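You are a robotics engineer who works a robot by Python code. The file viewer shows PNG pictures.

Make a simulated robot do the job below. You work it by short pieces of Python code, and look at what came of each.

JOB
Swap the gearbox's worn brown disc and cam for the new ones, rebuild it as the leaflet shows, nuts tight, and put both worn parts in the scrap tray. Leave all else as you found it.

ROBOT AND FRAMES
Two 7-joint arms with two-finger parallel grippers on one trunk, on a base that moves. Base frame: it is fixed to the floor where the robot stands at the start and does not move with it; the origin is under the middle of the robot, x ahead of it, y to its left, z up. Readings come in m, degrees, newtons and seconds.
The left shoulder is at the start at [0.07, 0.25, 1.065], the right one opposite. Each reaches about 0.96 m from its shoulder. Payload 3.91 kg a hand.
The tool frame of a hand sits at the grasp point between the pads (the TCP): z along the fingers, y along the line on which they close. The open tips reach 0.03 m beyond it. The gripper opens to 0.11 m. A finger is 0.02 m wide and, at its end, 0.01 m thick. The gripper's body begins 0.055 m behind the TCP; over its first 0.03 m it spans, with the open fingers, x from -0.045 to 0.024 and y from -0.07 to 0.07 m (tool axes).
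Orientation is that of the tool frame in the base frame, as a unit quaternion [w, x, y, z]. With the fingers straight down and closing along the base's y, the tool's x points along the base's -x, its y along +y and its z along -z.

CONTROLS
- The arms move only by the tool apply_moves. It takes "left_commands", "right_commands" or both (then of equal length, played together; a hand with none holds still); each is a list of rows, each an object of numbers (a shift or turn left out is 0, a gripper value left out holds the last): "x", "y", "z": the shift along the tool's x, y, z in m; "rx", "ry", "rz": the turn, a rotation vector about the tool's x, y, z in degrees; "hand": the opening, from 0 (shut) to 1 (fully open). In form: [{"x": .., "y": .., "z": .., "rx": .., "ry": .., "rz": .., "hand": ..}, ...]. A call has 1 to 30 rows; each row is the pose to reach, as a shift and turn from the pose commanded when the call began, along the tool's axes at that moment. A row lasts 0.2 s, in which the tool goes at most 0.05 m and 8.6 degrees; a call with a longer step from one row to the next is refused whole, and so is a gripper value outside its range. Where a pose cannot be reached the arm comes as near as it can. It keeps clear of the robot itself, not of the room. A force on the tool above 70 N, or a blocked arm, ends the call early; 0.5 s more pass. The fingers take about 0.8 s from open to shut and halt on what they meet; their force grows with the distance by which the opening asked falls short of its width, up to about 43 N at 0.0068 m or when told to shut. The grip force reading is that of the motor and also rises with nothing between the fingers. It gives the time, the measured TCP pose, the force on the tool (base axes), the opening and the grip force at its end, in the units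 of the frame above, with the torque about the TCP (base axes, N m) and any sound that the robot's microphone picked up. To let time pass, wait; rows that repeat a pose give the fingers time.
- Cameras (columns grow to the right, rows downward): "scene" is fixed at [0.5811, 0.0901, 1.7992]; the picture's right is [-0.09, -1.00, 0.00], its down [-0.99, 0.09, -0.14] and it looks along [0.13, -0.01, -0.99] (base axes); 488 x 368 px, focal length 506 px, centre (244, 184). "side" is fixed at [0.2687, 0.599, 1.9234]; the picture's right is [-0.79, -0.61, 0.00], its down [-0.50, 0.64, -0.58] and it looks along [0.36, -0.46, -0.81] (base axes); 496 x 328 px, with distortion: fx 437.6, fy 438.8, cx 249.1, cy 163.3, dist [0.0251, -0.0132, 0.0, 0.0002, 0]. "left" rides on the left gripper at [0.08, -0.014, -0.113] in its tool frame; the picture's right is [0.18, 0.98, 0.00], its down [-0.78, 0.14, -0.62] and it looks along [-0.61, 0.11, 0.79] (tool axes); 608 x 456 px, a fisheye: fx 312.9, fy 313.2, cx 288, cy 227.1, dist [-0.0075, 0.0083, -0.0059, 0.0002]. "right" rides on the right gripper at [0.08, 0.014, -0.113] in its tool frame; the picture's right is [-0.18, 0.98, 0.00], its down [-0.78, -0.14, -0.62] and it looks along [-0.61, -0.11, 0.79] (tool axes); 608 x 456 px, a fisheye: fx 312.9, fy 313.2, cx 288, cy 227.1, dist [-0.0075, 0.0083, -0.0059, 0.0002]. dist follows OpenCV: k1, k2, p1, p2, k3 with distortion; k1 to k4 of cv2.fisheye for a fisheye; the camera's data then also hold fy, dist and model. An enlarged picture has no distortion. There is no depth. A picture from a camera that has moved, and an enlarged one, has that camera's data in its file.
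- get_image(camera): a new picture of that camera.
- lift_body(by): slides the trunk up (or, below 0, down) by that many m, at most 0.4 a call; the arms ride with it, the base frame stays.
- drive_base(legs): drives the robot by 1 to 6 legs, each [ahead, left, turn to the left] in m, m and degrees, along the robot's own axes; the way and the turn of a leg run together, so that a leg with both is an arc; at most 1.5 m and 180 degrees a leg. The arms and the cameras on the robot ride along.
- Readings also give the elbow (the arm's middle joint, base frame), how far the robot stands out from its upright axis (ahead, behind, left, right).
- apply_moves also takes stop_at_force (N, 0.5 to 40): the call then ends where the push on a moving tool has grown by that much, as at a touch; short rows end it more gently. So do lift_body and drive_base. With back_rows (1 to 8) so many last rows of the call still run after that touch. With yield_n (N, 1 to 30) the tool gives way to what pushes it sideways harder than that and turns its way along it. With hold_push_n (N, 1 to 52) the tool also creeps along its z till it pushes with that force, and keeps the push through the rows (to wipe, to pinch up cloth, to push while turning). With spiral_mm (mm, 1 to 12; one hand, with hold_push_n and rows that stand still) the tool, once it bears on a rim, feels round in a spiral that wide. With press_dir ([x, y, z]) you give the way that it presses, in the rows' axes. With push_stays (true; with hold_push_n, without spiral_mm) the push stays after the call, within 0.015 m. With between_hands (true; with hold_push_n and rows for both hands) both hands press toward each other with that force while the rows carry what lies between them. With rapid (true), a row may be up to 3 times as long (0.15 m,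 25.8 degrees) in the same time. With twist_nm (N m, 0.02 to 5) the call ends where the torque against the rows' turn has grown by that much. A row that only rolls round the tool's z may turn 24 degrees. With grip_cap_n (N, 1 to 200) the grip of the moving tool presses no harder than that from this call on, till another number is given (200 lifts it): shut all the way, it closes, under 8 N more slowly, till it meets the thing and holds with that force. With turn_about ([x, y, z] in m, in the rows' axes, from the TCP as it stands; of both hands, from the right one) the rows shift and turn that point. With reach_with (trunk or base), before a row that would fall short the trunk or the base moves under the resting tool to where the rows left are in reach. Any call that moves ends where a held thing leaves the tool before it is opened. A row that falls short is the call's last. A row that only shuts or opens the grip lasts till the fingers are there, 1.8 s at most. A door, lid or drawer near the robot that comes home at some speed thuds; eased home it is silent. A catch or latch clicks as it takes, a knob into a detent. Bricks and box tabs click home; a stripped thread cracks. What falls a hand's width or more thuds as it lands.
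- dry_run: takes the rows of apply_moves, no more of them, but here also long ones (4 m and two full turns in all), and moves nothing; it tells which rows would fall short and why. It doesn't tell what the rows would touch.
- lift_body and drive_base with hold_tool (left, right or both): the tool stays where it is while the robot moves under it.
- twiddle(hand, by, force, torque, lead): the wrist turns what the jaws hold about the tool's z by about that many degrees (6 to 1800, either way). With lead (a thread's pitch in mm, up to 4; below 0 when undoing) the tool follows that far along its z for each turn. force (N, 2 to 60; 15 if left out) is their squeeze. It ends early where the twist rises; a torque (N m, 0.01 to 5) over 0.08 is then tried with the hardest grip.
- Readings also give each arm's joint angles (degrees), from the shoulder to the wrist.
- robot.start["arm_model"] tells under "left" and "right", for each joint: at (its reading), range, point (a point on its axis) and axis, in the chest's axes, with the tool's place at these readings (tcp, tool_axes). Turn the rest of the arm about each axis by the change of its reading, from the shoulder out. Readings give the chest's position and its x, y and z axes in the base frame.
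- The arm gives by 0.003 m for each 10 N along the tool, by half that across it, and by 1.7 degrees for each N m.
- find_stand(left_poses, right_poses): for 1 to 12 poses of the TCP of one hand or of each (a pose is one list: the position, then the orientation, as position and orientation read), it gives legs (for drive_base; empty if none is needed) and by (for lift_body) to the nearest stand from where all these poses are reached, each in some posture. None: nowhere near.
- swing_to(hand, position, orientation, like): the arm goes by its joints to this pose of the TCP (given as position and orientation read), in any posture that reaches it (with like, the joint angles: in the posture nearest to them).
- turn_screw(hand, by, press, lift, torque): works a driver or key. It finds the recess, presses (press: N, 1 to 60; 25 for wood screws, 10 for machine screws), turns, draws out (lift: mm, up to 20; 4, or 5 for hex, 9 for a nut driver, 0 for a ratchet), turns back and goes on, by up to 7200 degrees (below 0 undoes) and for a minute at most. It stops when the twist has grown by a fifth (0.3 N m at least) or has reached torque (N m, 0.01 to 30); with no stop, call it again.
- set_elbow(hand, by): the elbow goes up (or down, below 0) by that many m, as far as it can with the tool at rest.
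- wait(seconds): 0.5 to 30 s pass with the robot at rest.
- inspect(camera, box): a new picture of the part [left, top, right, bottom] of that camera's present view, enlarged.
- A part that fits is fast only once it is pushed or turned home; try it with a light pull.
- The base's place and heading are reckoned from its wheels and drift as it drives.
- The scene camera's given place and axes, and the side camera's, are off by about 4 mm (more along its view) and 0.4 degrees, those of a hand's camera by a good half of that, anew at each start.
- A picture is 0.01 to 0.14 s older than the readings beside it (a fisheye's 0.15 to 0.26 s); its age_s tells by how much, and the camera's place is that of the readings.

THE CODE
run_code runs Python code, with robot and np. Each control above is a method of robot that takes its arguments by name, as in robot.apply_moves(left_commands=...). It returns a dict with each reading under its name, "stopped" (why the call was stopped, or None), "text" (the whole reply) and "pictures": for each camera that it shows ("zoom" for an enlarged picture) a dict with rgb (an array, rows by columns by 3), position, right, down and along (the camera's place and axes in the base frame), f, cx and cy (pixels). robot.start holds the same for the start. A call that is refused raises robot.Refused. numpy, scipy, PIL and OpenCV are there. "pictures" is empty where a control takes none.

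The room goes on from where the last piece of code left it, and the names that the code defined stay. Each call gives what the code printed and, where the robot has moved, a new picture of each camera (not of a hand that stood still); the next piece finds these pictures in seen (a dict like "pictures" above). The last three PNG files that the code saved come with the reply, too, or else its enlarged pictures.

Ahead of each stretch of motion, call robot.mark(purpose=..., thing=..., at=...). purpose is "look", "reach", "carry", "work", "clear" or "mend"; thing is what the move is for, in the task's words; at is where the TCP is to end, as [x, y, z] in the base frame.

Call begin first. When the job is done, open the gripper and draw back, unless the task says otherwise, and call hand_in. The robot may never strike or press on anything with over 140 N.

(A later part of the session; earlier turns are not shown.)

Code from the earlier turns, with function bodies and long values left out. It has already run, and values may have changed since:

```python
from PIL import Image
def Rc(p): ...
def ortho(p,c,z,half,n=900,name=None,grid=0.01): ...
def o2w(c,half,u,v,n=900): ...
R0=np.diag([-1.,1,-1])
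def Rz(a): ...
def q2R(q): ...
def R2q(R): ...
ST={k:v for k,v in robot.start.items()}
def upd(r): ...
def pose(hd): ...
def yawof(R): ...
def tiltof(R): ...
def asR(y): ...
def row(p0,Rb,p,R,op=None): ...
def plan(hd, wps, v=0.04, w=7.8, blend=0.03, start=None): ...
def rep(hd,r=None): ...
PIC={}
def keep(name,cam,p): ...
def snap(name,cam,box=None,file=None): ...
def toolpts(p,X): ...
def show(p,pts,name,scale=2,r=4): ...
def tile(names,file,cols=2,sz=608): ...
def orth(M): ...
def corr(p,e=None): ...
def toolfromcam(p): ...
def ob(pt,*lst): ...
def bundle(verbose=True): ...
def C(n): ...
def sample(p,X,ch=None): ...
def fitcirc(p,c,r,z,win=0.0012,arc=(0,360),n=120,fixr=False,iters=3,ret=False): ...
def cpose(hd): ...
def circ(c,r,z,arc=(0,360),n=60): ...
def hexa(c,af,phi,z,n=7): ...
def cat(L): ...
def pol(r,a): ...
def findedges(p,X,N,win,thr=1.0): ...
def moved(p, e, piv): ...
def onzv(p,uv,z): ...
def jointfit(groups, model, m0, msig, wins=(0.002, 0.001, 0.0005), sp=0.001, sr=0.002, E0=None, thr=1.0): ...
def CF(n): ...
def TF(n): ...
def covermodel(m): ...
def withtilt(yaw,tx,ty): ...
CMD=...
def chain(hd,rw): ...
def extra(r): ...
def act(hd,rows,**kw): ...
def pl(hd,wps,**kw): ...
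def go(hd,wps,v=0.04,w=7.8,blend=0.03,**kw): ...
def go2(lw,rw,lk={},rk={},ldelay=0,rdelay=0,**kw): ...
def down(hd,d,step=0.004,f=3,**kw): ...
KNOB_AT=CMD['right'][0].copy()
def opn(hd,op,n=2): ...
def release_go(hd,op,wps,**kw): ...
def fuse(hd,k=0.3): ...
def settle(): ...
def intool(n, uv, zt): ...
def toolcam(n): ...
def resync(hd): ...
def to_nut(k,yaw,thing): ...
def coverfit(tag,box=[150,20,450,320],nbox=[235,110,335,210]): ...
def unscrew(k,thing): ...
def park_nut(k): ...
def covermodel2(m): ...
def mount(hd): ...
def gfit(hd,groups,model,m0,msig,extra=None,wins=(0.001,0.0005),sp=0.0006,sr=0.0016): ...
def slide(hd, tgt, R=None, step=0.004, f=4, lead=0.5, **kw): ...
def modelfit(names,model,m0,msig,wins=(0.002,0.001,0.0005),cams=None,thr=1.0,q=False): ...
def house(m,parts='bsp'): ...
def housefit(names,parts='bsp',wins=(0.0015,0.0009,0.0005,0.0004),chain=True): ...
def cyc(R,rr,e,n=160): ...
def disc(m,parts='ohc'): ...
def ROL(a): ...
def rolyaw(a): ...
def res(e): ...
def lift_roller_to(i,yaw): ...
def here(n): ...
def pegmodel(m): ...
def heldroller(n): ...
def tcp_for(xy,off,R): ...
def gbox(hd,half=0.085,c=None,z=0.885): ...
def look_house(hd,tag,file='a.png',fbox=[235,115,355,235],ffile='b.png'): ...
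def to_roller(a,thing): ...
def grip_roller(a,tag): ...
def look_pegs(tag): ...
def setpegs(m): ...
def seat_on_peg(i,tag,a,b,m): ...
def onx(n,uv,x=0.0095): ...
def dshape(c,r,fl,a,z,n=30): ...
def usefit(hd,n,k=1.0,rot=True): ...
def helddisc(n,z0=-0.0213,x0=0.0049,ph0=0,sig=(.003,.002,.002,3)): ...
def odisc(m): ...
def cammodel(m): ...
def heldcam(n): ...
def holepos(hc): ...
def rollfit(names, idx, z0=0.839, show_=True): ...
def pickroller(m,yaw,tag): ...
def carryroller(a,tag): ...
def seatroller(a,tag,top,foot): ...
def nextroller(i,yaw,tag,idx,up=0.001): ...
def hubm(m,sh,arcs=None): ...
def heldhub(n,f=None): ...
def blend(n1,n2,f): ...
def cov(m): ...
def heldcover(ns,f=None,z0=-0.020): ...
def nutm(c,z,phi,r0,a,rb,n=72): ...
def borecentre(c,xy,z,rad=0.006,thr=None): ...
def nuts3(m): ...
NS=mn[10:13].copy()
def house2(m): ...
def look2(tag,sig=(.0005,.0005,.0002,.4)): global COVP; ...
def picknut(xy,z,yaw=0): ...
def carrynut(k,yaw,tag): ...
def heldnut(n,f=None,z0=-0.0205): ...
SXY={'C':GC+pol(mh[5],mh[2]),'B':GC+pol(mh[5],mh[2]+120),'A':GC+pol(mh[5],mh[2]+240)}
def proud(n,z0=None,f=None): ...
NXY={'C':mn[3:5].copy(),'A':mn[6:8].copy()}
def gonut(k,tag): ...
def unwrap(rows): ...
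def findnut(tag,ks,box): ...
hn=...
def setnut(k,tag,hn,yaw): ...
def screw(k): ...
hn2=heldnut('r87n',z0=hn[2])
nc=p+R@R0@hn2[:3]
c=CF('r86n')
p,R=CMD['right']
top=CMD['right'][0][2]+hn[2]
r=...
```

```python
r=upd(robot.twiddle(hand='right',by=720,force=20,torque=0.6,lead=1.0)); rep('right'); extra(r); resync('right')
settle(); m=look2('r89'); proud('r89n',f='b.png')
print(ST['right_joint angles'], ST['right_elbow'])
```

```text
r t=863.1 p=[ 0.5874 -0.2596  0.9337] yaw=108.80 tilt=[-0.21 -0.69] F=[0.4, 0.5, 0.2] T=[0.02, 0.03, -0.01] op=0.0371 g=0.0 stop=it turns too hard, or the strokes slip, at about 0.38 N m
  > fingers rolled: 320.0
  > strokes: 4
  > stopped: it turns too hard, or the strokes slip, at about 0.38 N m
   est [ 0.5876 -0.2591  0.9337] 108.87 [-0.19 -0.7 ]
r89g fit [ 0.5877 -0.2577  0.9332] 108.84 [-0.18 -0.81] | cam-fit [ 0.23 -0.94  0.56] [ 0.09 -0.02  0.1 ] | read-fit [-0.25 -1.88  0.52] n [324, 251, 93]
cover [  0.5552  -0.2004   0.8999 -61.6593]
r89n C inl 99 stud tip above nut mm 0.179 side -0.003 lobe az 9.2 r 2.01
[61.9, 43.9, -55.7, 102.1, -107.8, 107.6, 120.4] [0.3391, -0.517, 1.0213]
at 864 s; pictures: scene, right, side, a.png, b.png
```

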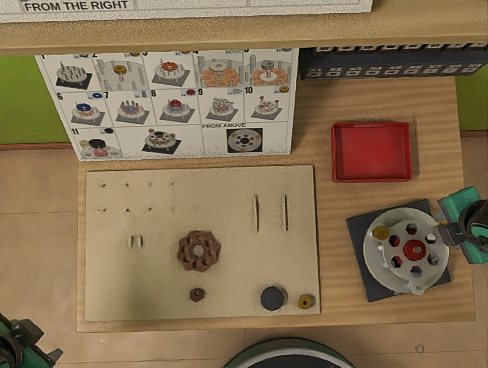

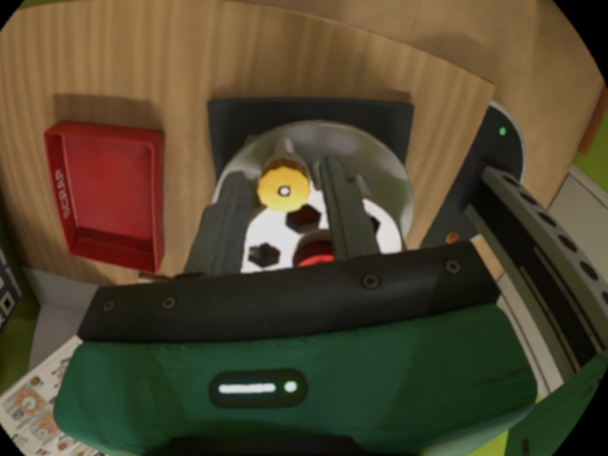

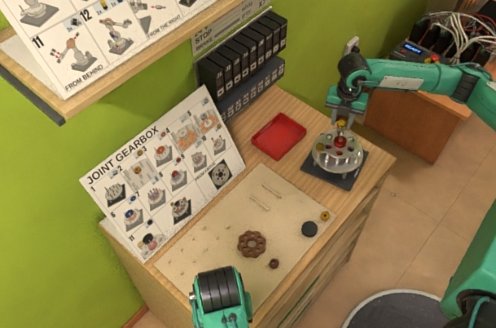

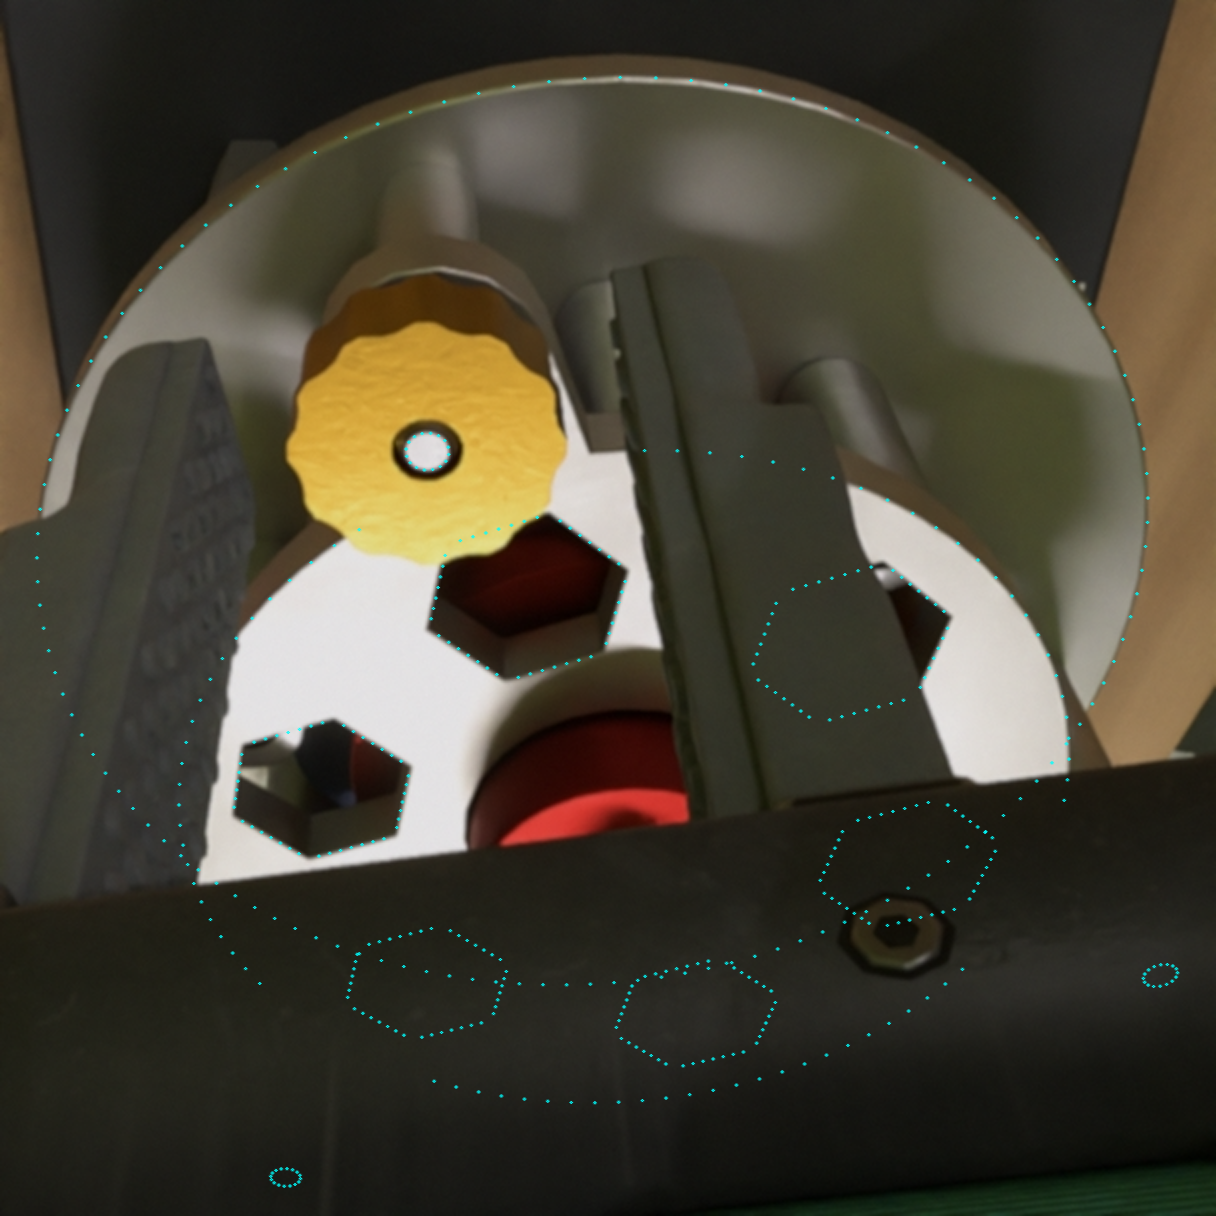

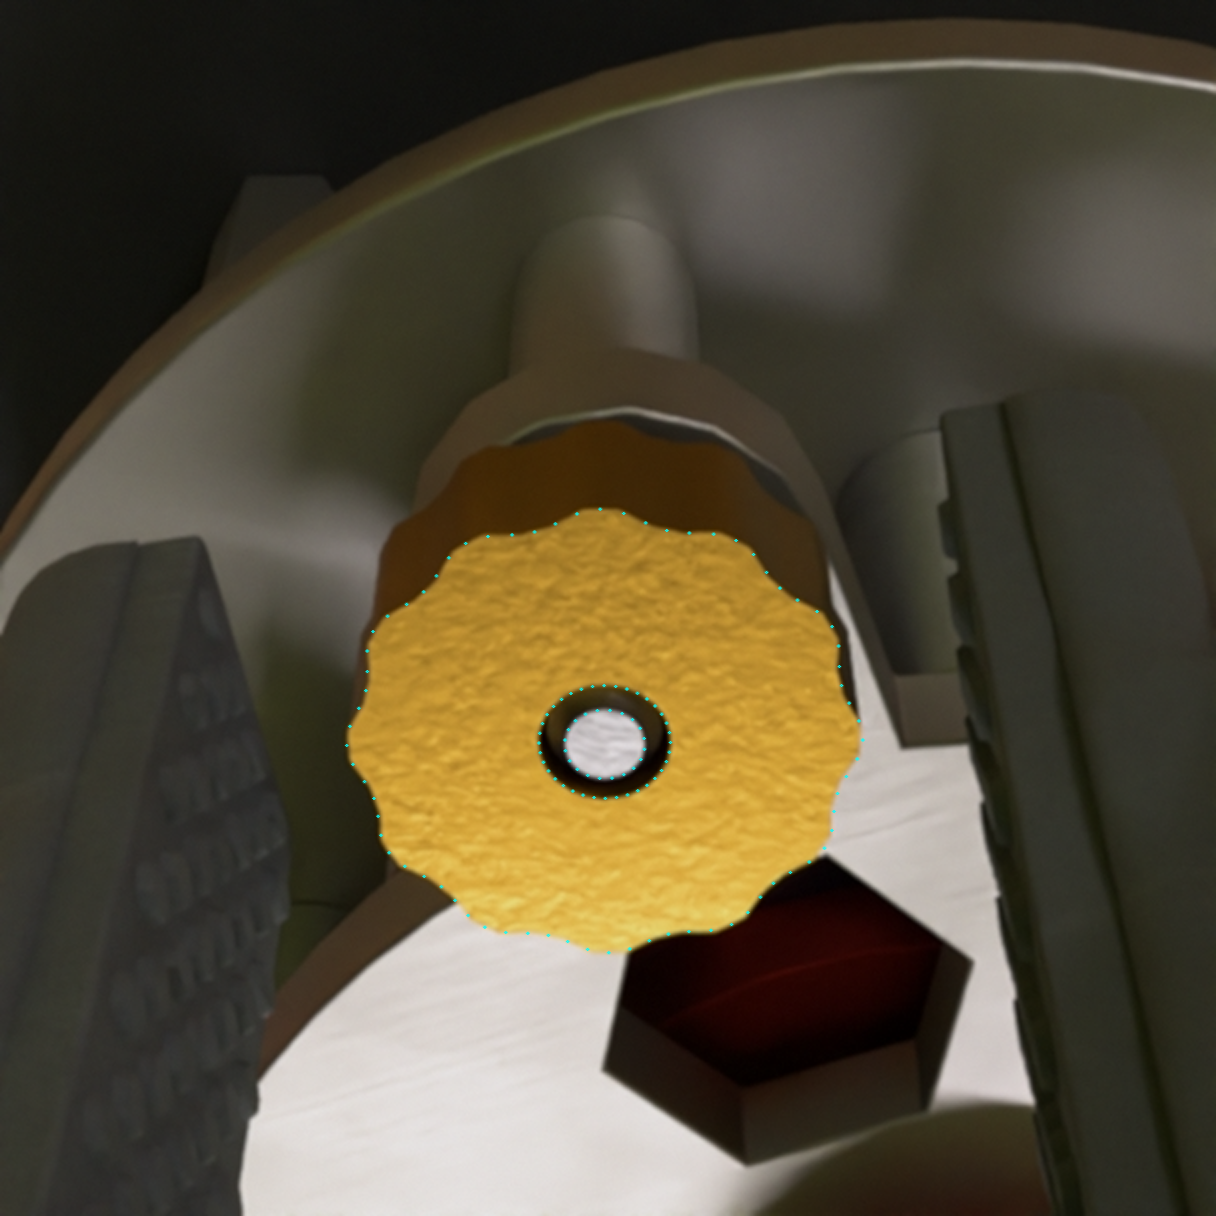

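```python
usefit('right','r89g'); COVP=np.array([0.5552,-0.2006,0.8999,-61.45])
p,R=CMD['right']; p=p.copy(); y=yawof(R); q=NXY['A']
wp=[([p[0],p[1],0.96],y,0.037),([p[0],p[1],0.99],y+25,0.037),([0.53,-0.135,0.99],y+125,0.037),([q[0],q[1]-0.02,0.965],340,0.036),([q[0],q[1],0.92],360,0.036),([q[0],q[1],0.866],360,0.036)]
rows=unwrap(plan('right',wp,v=0.035,w=13,blend=0.02,start=tuple(CMD['right']))); print(len(rows))
d=robot.dry_run(right_commands=rows)['text']; print(d)
if d.startswith('every row'):
    robot.mark(purpose='reach',thing='nut',at=[float(q[0]),float(q[1]),0.842])
    act('right',rows,rapid=True); settle()
    mnu,sc=findnut('r90',['A'],[225,100,345,220]); print(sc,ST['right_joint angles'])
```

```text
24
every row is in reach
r t=869.4 p=[ 0.4744 -0.0126  0.8652] yaw=0.11 tilt=[-0.    0.23] F=[0.6, 0.2, -0.1] T=[0.01, -0.02, 0.01] op=0.0371 g=0.1 stop=None
   est [ 0.4746 -0.0105  0.8661] meas-chain mm [-0.  -2.9  0.2] deg [0.13 0.05 0.1 ]
  fit [ 0.4738 -0.0074 -3.9059  0.8218] n 108 inl 108
1.0 [76.1, 22.4, -89.2, 110.1, -103.7, 89.9, -92.4]
at 870 s; pictures: scene, right, side, c.png
```

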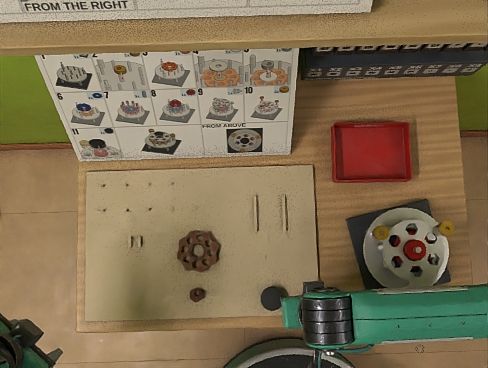

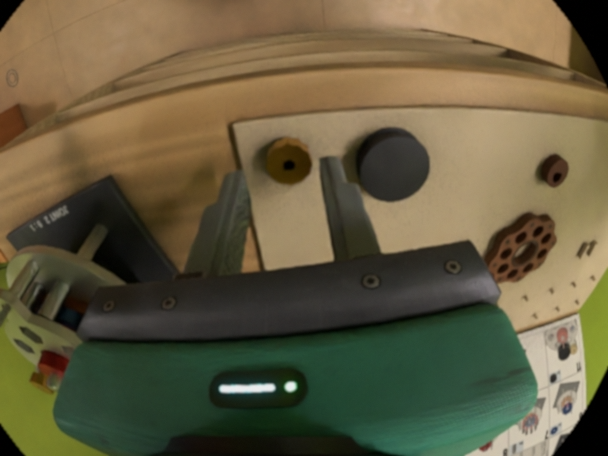

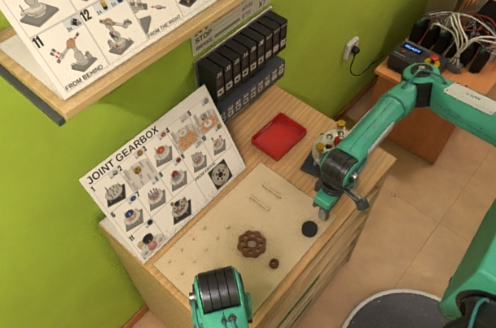

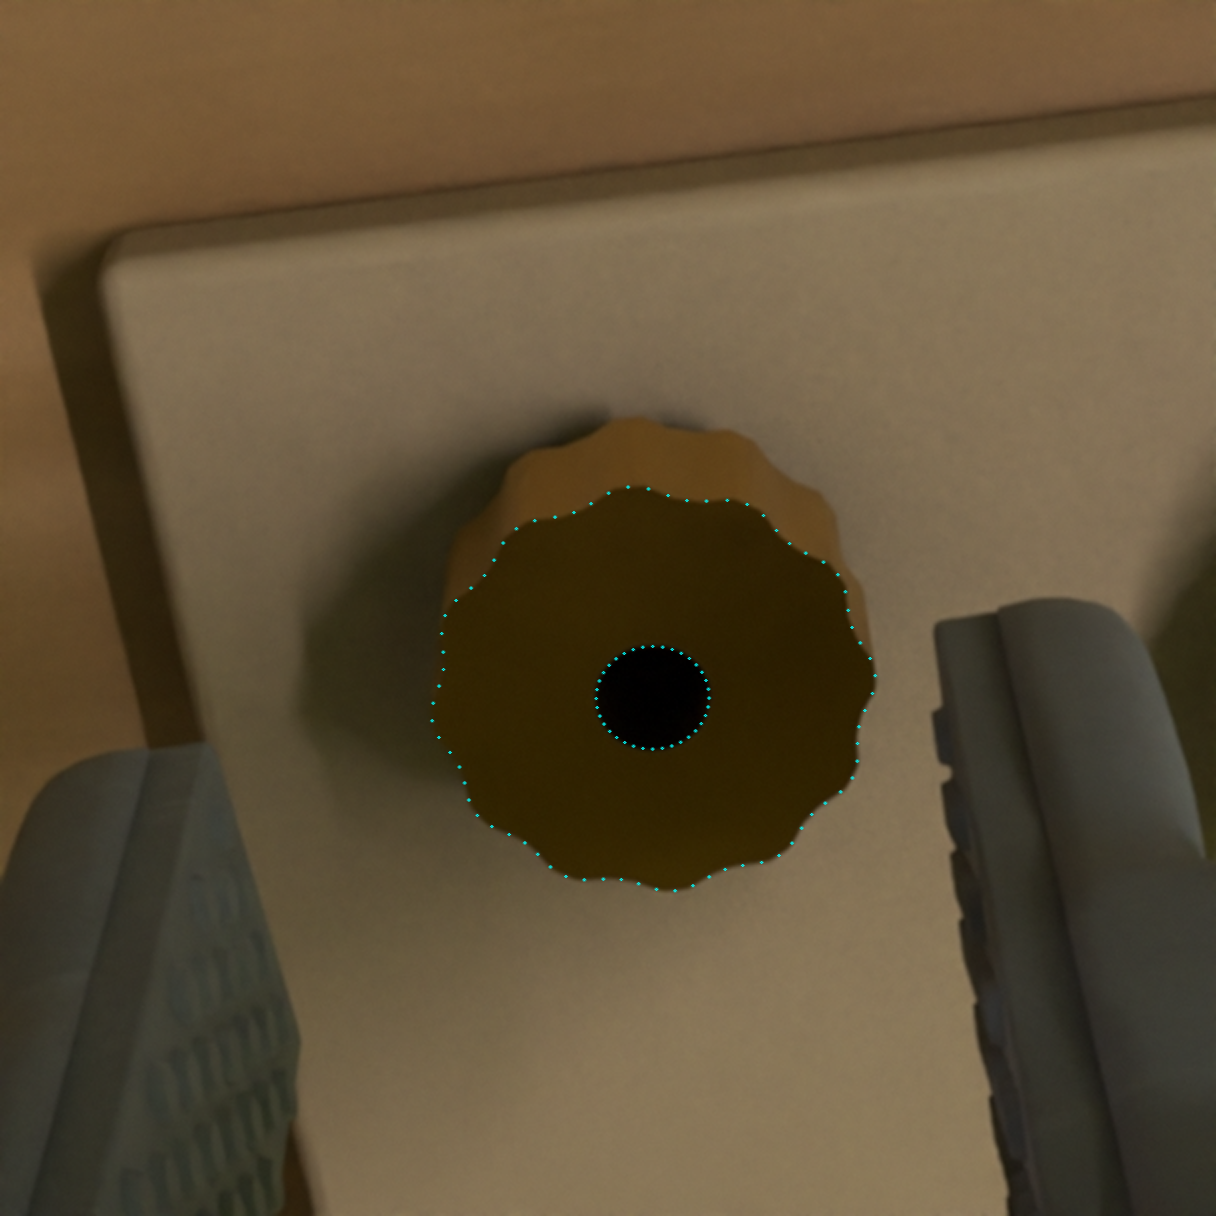

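```python
picknut(mnu[:2],mnu[-1])
if 0.022<ST['right_opening']<0.028:
    mcov,hn=carrynut('A',-25,'r91')
    c=CF('r91n'); p,R=TF('r91n'); nc=p+R@R0@hn[:3]; print('nut',nc,'stud',SXY['A'],'diff mm',(nc[:2]-SXY['A'])*1e3)
    show(c,np.vstack([nutm(nc[:2],nc[2],hn[3]+yawof(R),*NS)[0],circ(SXY['A'],0.003,0.8998,n=30)[0]]),'b.png',r=1)
print(ST['right_joint angles'])
```

```text
r t=871.0 p=[ 0.4741 -0.0087  0.8438] yaw=0.00 tilt=[0.   0.23] F=[0.1, 1.2, 0.1] T=[-0.02, 0.01, -0.02] op=0.0371 g=0.0 stop=None
   est [ 0.474  -0.0077  0.8426] meas-chain mm [ 0.8 -1.1  1. ] deg [0.13 0.07 0.01]
r t=872.2 p=[ 0.4742 -0.0096  0.8428] yaw=0.11 tilt=[0. 0.] F=[-0.1, -0.5, 0.9] T=[-0.01, -0.01, -0.02] op=0.0235 g=17.2 stop=None
   est [ 0.474  -0.0081  0.8427] meas-chain mm [-0.1 -1.3  0.5] deg [-0.16 -0.03  0.07]
r t=874.8 p=[ 0.49   -0.2     0.9528] yaw=-24.82 tilt=[0. 0.] F=[0.9, -0.4, -0.6] T=[-0.02, -0.01, 0.0] op=0.0236 g=16.8 stop=None
   est [ 0.4903 -0.1995  0.9532] meas-chain mm [-0.7 -0.4 -1. ] deg [-0.02  0.03  0.13]
r91g fit [ 0.4913 -0.2007  0.9532] -24.93 [-0.1  -0.01] | cam-fit [-1.45  0.99 -0.64] [-0.03 -0.04 -0.01] | read-fit [-1.08  0.56 -0.11] n [376, 258, 114]
cover [  0.5554  -0.2011   0.8999 -61.4144]
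r91n nut in tool mm [ -0.3   -0.03 -21.26] lobe -3.9 inl 82
nut [ 0.491  -0.2006  0.9319] stud [ 0.4907 -0.1994] diff mm [ 0.2638 -1.1434]
[80.6, 49.5, -80.1, 120.1, -94.1, 95.3, -85.2]
at 875 s; pictures: scene, right, side, a.png, b.png
```

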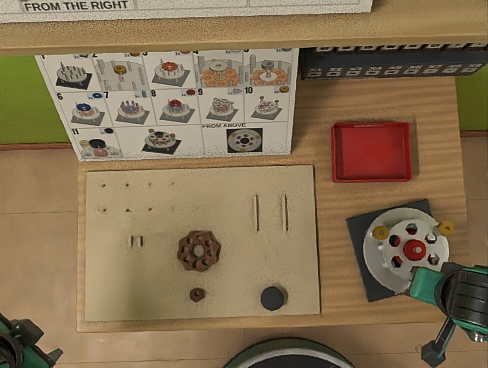

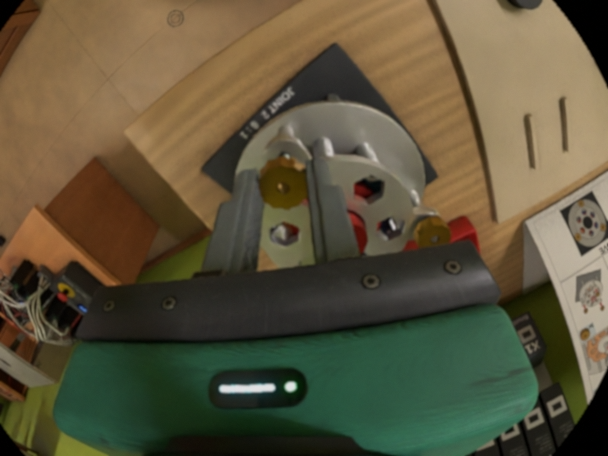

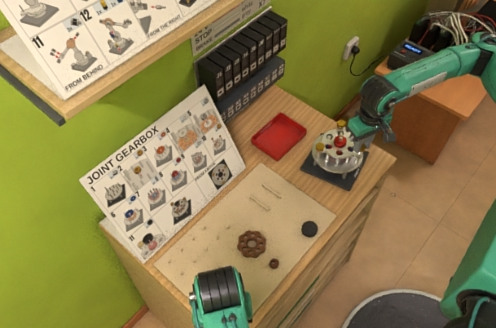

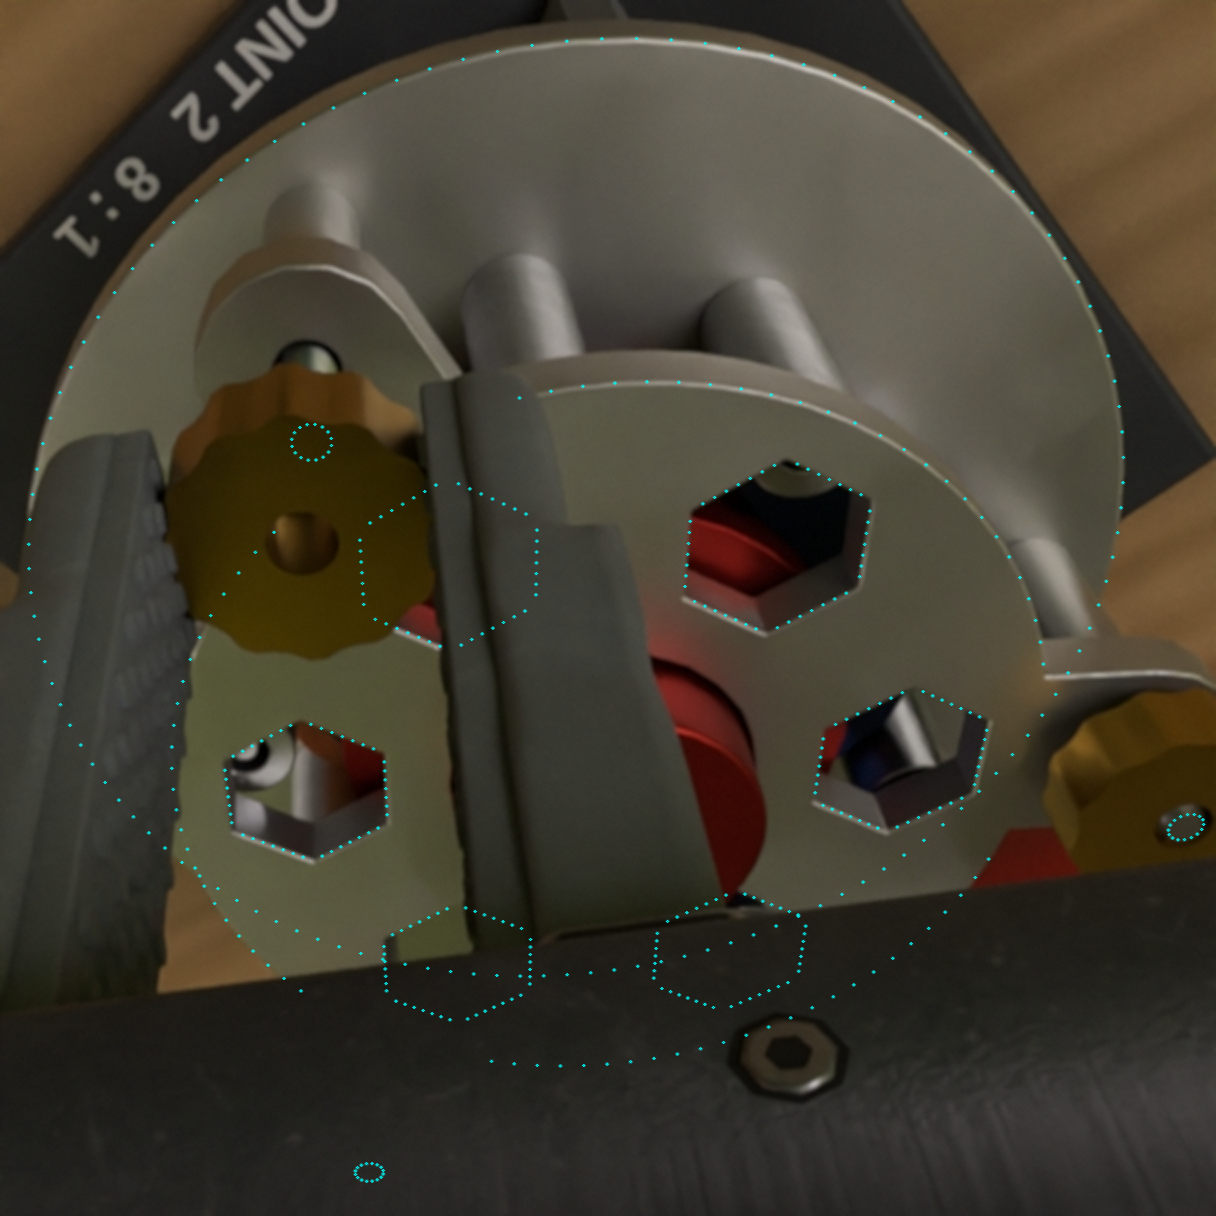

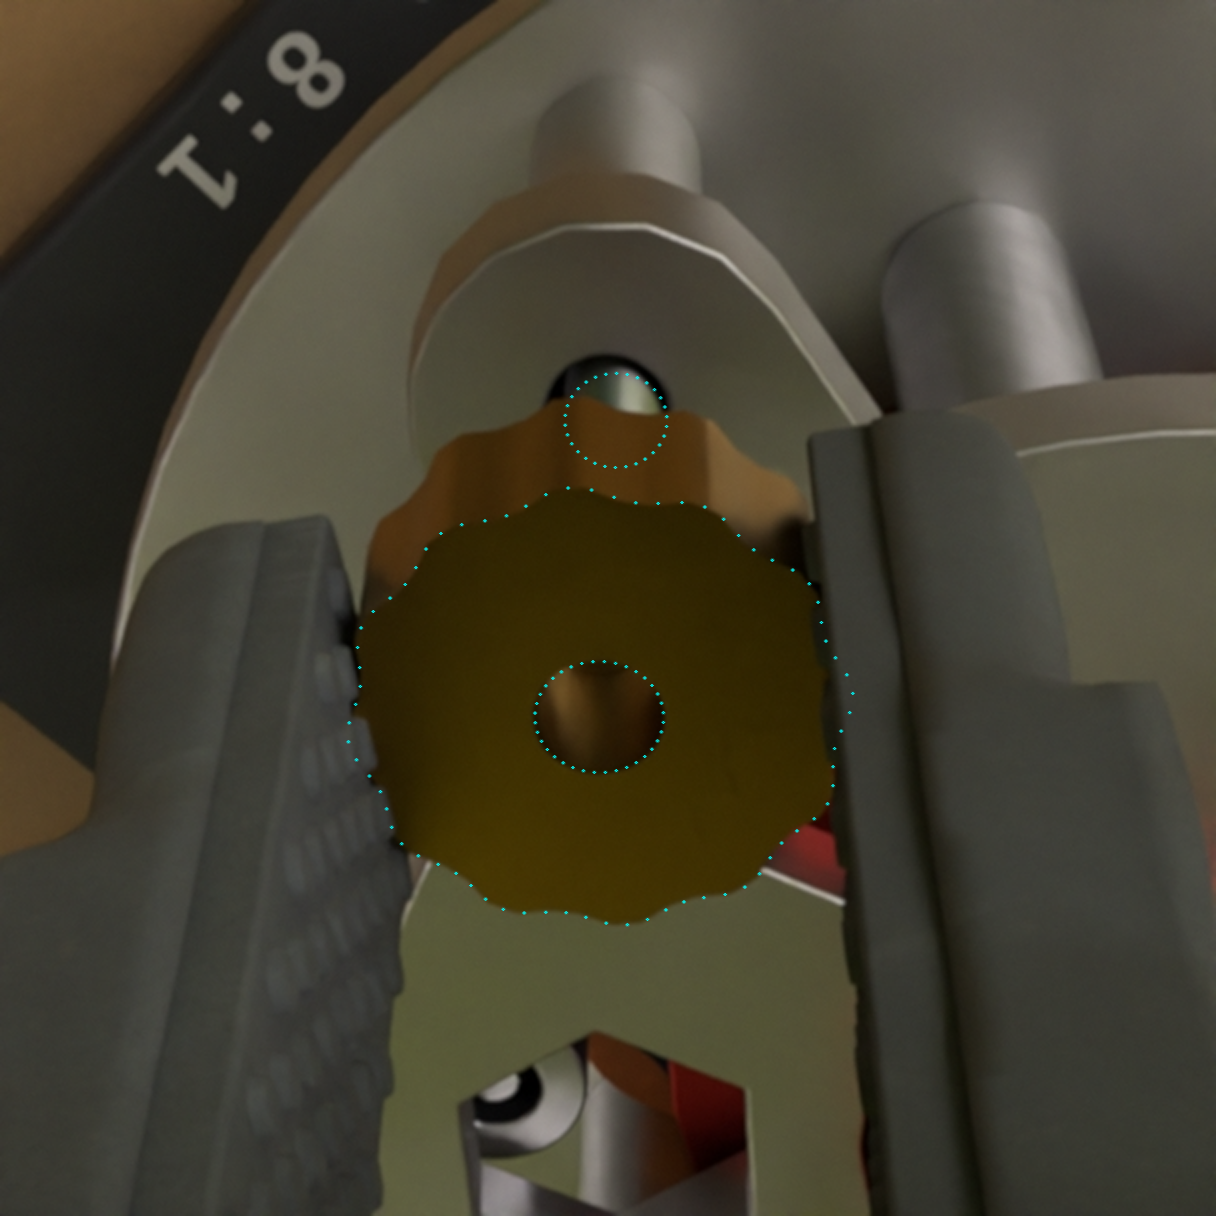

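```python
usefit('right','r91g'); t=tcp_for(SXY['A']+[0,-0.0001],[hn[0],hn[1],0],asR(-25))
r=slide('right',[t[0],t[1],0.9179-hn[2]-0.0025],R=-25,step=0.0015,f=5,lead=0.17)
top=CMD['right'][0][2]+hn[2]; print('top',top)
if r['stopped'] and 0.916<top<0.9198:
    r=screw('A'); snap('r92n','right',[225,120,345,240],'b.png'); proud('r92n')
print(ST['right_joint angles'])
```

```text
r t=878.5 p=[ 0.4901 -0.1998  0.9387] yaw=-24.82 tilt=[-0.02 -0.11] F=[-0.2, 0.4, 0.2] T=[-0.03, -0.03, -0.01] op=0.0236 g=17.2 stop=stopped in row 12 (right hand): the force on the tool changed by as much as was asked; the commanded pose now lies on the row's line, as far along as the tool got
  > stopped in row 12 (right hand): the force on the tool changed by as much as was asked; the commanded pose now lies on the row's line, as far along as the tool got
   est [ 0.49   -0.1989  0.9392] meas-chain mm [-1.   0.7  2.5] deg [-0.09  0.03  0.16]
top 0.9178964305602539
r t=878.9 p=[ 0.4901 -0.1998  0.9387] yaw=-24.82 tilt=[-0.02 -0.11] F=[0.7, -1.5, 2.4] T=[-0.03, -0.01, 0.02] op=0.0234 g=41.1 stop=None
   est [ 0.49   -0.1989  0.9387] meas-chain mm [-0.   0.   0.6] deg [-0.09  0.02  0.09]
r t=945.6 p=[ 0.49   -0.2012  0.9364] yaw=94.30 tilt=[ 0.11 -0.73] F=[-0.2, 0.3, 0.6] T=[-0.02, -0.05, -0.01] op=0.0375 g=0.1 stop=None
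  > fingers rolled: 1320.0
  > strokes: 8
   est [ 0.4899 -0.2002  0.9363] 94.34 [ 0.18 -0.79]
r92n A inl 97 stud tip above nut mm -0.197 side -0.001 lobe az 0.3 r 2.01
[55.6, 41.9, -52.3, 120.2, -107.2, 113.5, 151.8]
at 946 s; pictures: scene, right, side, b.png
```

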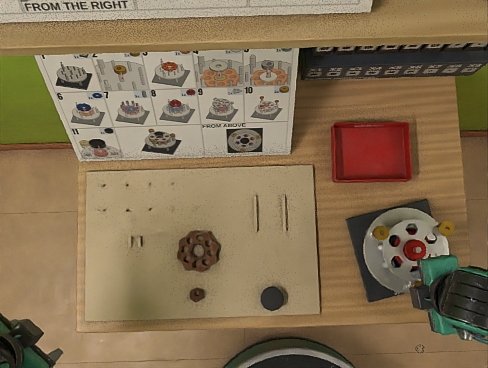

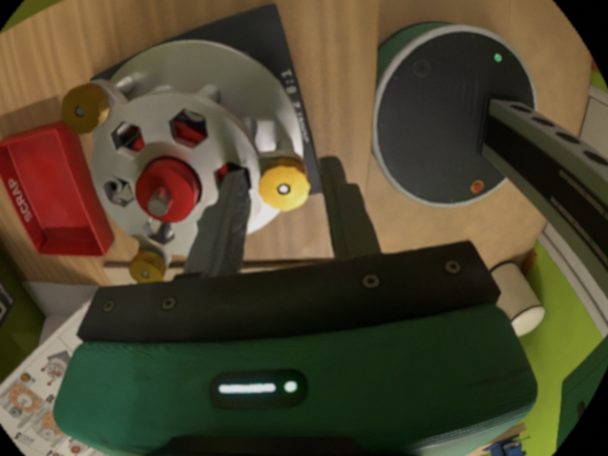

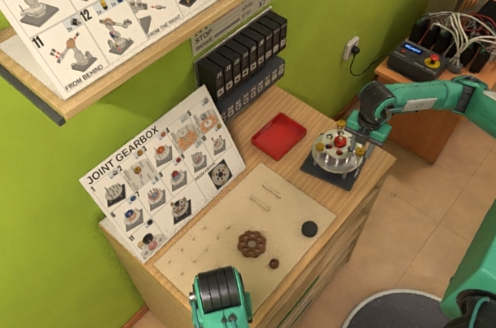

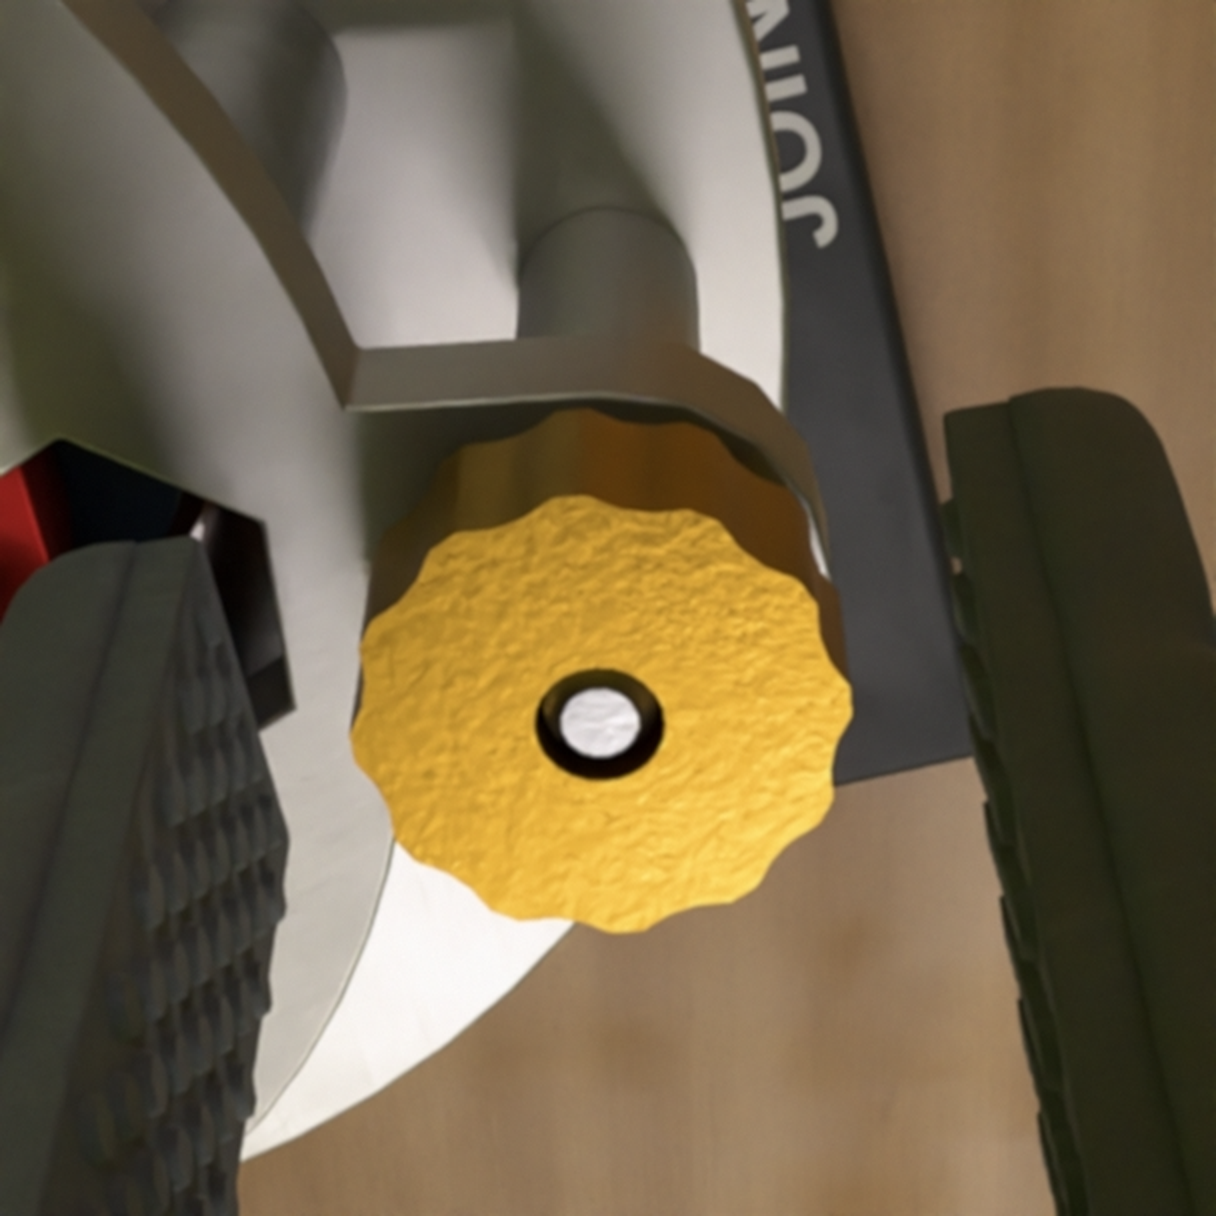

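```python
r=upd(robot.twiddle(hand='right',by=720,force=20,torque=0.6,lead=1.0)); rep('right'); extra(r); resync('right')
settle(); m=look2('r93'); proud('r93n',f='b.png')
print(ST['right_joint angles'], ST['right_elbow'])
for n,f in (('r3g','c.png'),):
    im=np.hstack([np.asarray(PIC[k]['rgb']).astype(np.uint8) for k in ('r3g','r4g')]); Image.fromarray(im).save(f)
```

```text
r t=969.3 p=[ 0.4892 -0.201   0.9365] yaw=128.41 tilt=[ 0.06 -0.67] F=[0.0, 0.0, 0.2] T=[0.02, 0.02, 0.0] op=0.0369 g=0.1 stop=it turns too hard, or the strokes slip, at about 0.36 N m
  > fingers rolled: 139.0
  > strokes: 3
  > stopped: it turns too hard, or the strokes slip, at about 0.36 N m
   est [ 0.4895 -0.2     0.9365] 128.38 [ 0.12 -0.68]
r93g fit [ 0.4903 -0.199   0.9367] 128.39 [ 0.23 -0.59] | cam-fit [-0.39  0.19 -0.19] [-0.09  0.04 -0.05] | read-fit [-1.05 -1.97 -0.22] n [451, 306, 75]
cover [  0.5553  -0.2007   0.8998 -61.3439]
r93n A inl 99 stud tip above nut mm 0.162 side -0.010 lobe az 19.2 r 2.00
[57.8, 43.1, -55.1, 120.1, -105.7, 111.2, 118.5] [0.3304, -0.5113, 1.0011]
at 970 s; pictures: scene, right, side, a.png, b.png, c.png
```

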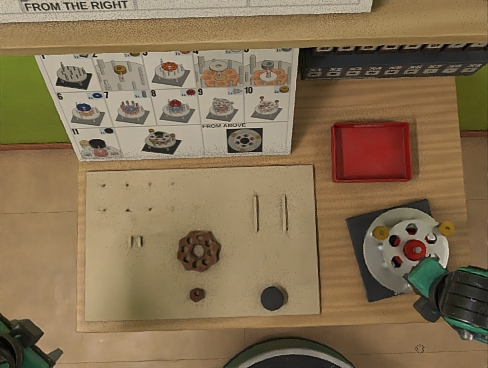

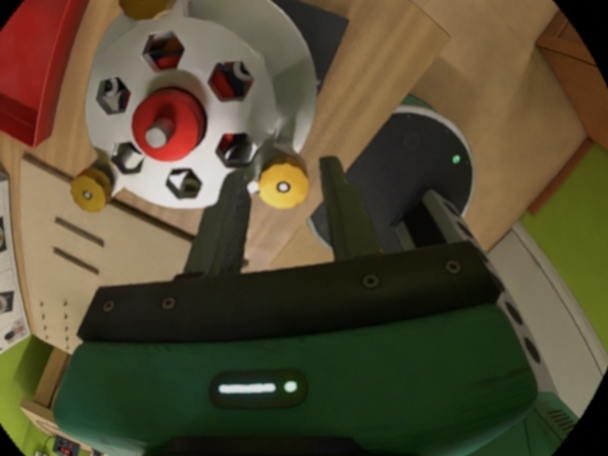

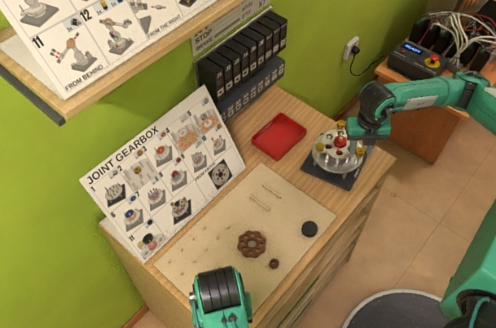

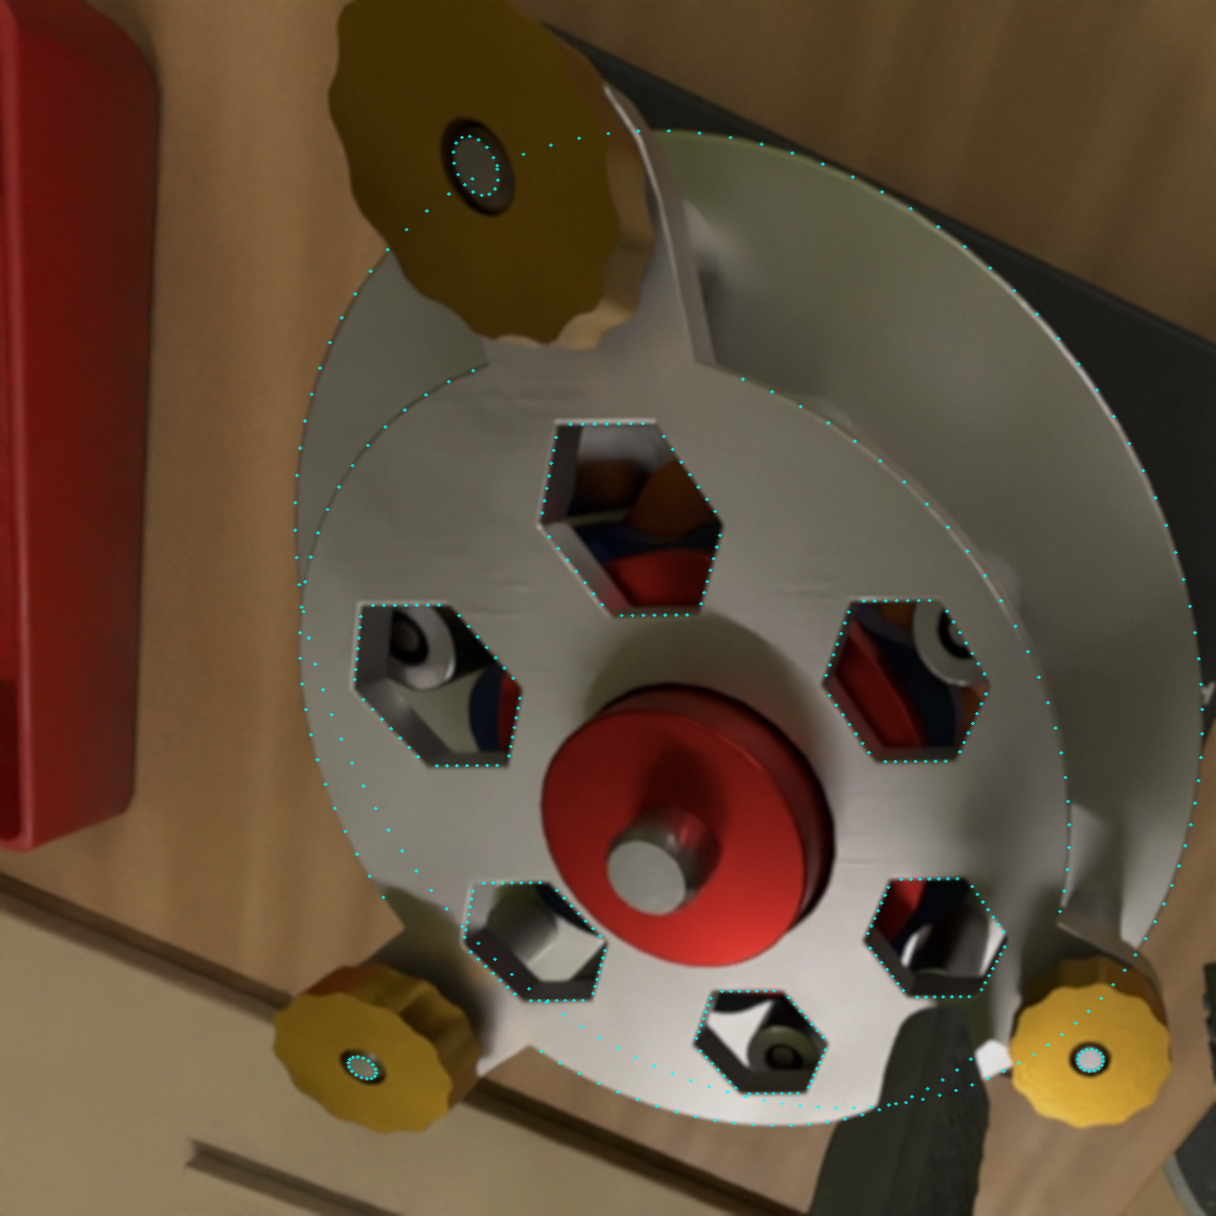

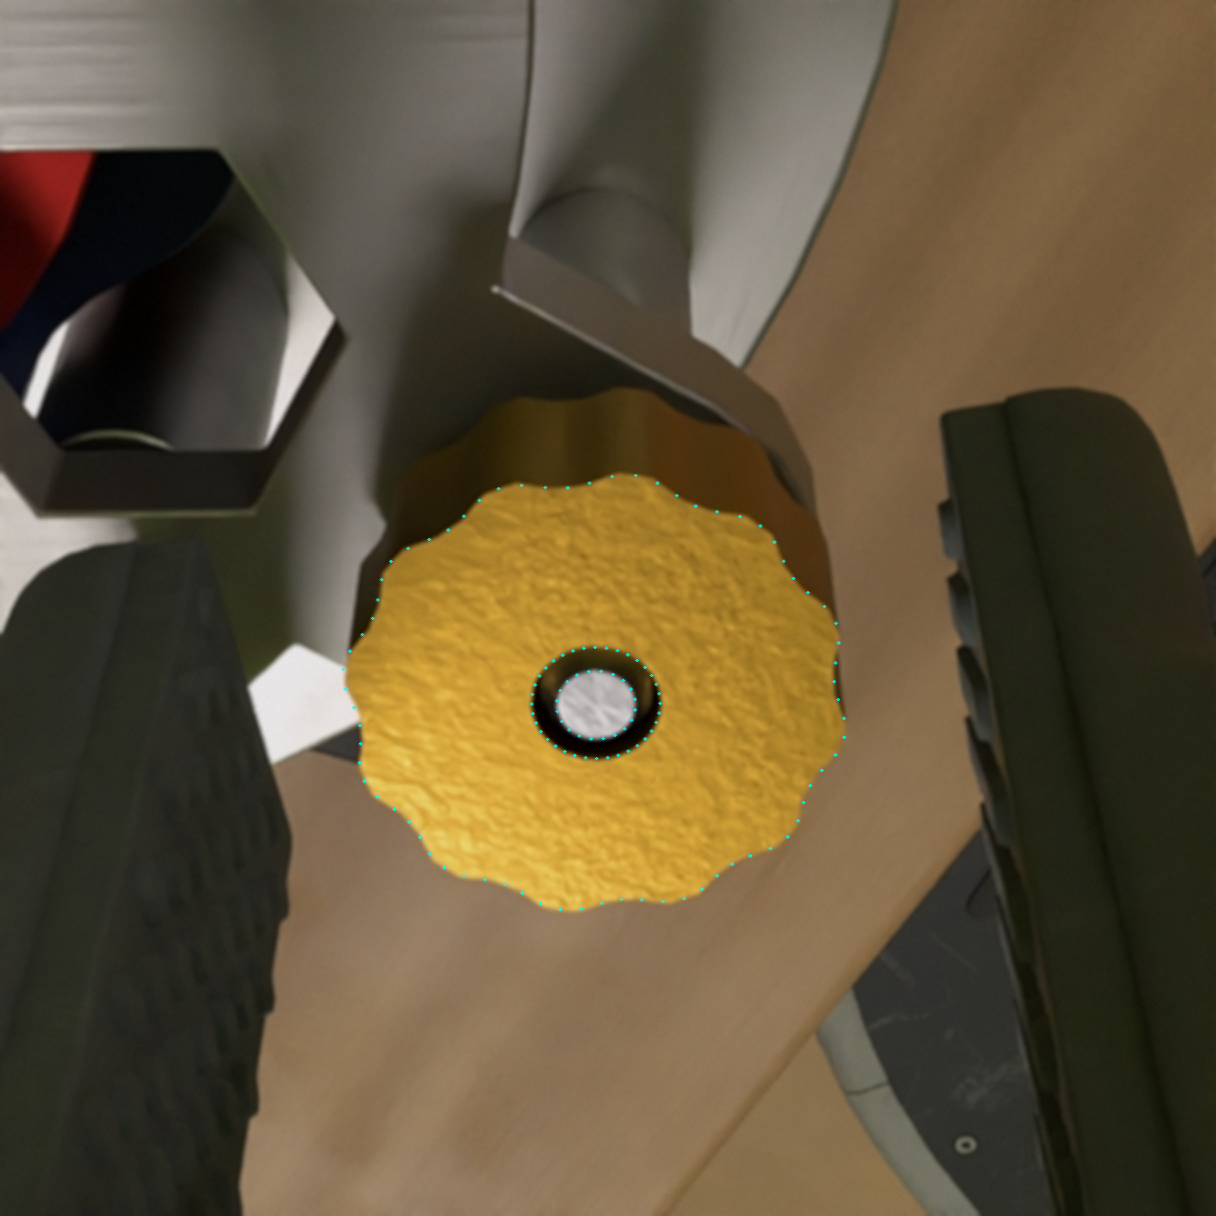

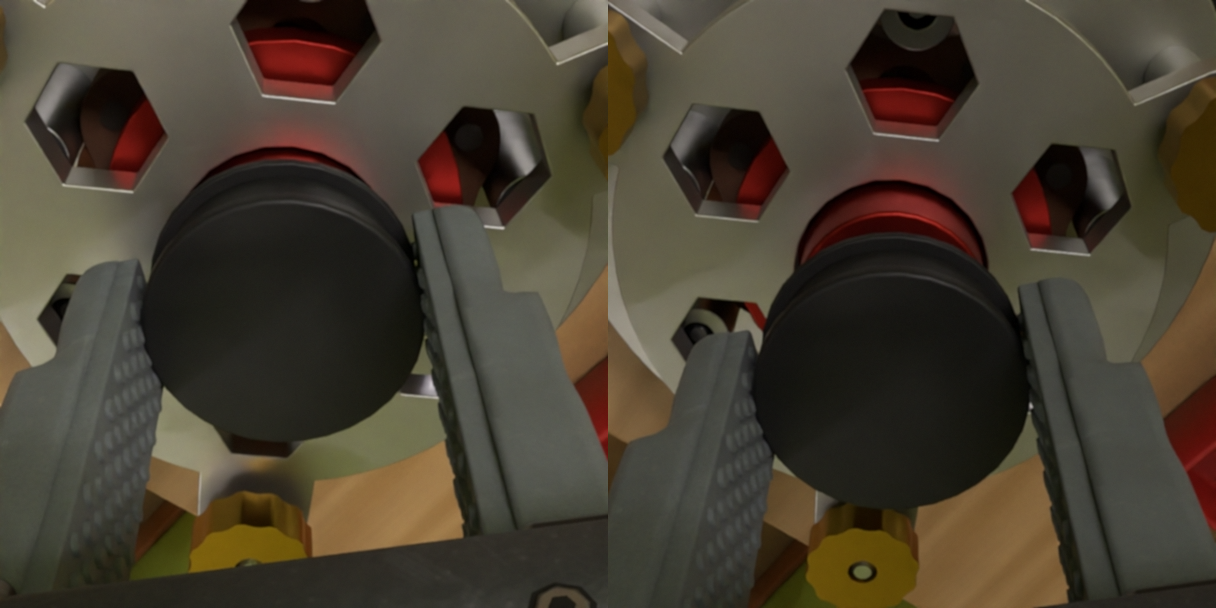

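```python
usefit('right','r93g')
p,R=CMD['right']; p=p.copy(); y=yawof(R); q=np.array(KNOB_AT[0] if np.ndim(KNOB_AT[0]) else KNOB_AT); print(q)
wp=[([p[0],p[1],0.96],y,0.037),([p[0],p[1],0.99],y+20,0.04),([0.488,-0.08,0.985],y+100,0.05),([q[0],q[1]-0.02,0.96],300,0.058),([q[0],q[1],0.92],315,0.058),([q[0],q[1],0.864],315,0.058)]
rows=unwrap(plan('right',wp,v=0.035,w=12,blend=0.02,start=tuple(CMD['right']))); print(len(rows))
d=robot.dry_run(right_commands=rows)['text']; print(d)
if d.startswith('every row'):
    robot.mark(purpose='reach',thing='black knob',at=[float(x) for x in q[:3]])
    act('right',rows,rapid=True); settle()
    snap('r94n','right',[215,90,355,230],'a.png'); here('r94n'); print(ST['right_joint angles'])
    im=Image.open('a.png'); Image.fromarray((255*(np.asarray(im)/255.)**0.55).astype(np.uint8)).save('a.png')
```

```text
[0.4869 0.0515 0.8388]
21
every row is in reach
r t=974.4 p=[0.4865 0.0519 0.8642] yaw=-45.28 tilt=[-0.26 -0.02] F=[-0.5, 0.0, 0.4] T=[0.01, 0.0, -0.04] op=0.0579 g=0.1 stop=None
   est [0.4868 0.0517 0.8641] meas-chain mm [-0.1  0.7  0.2] deg [-0.03  0.2  -0.28]
[76.8, 12.9, -90.4, 101.1, -103.3, 89.1, -46.3]
at 975 s; pictures: scene, right, side, a.png
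```

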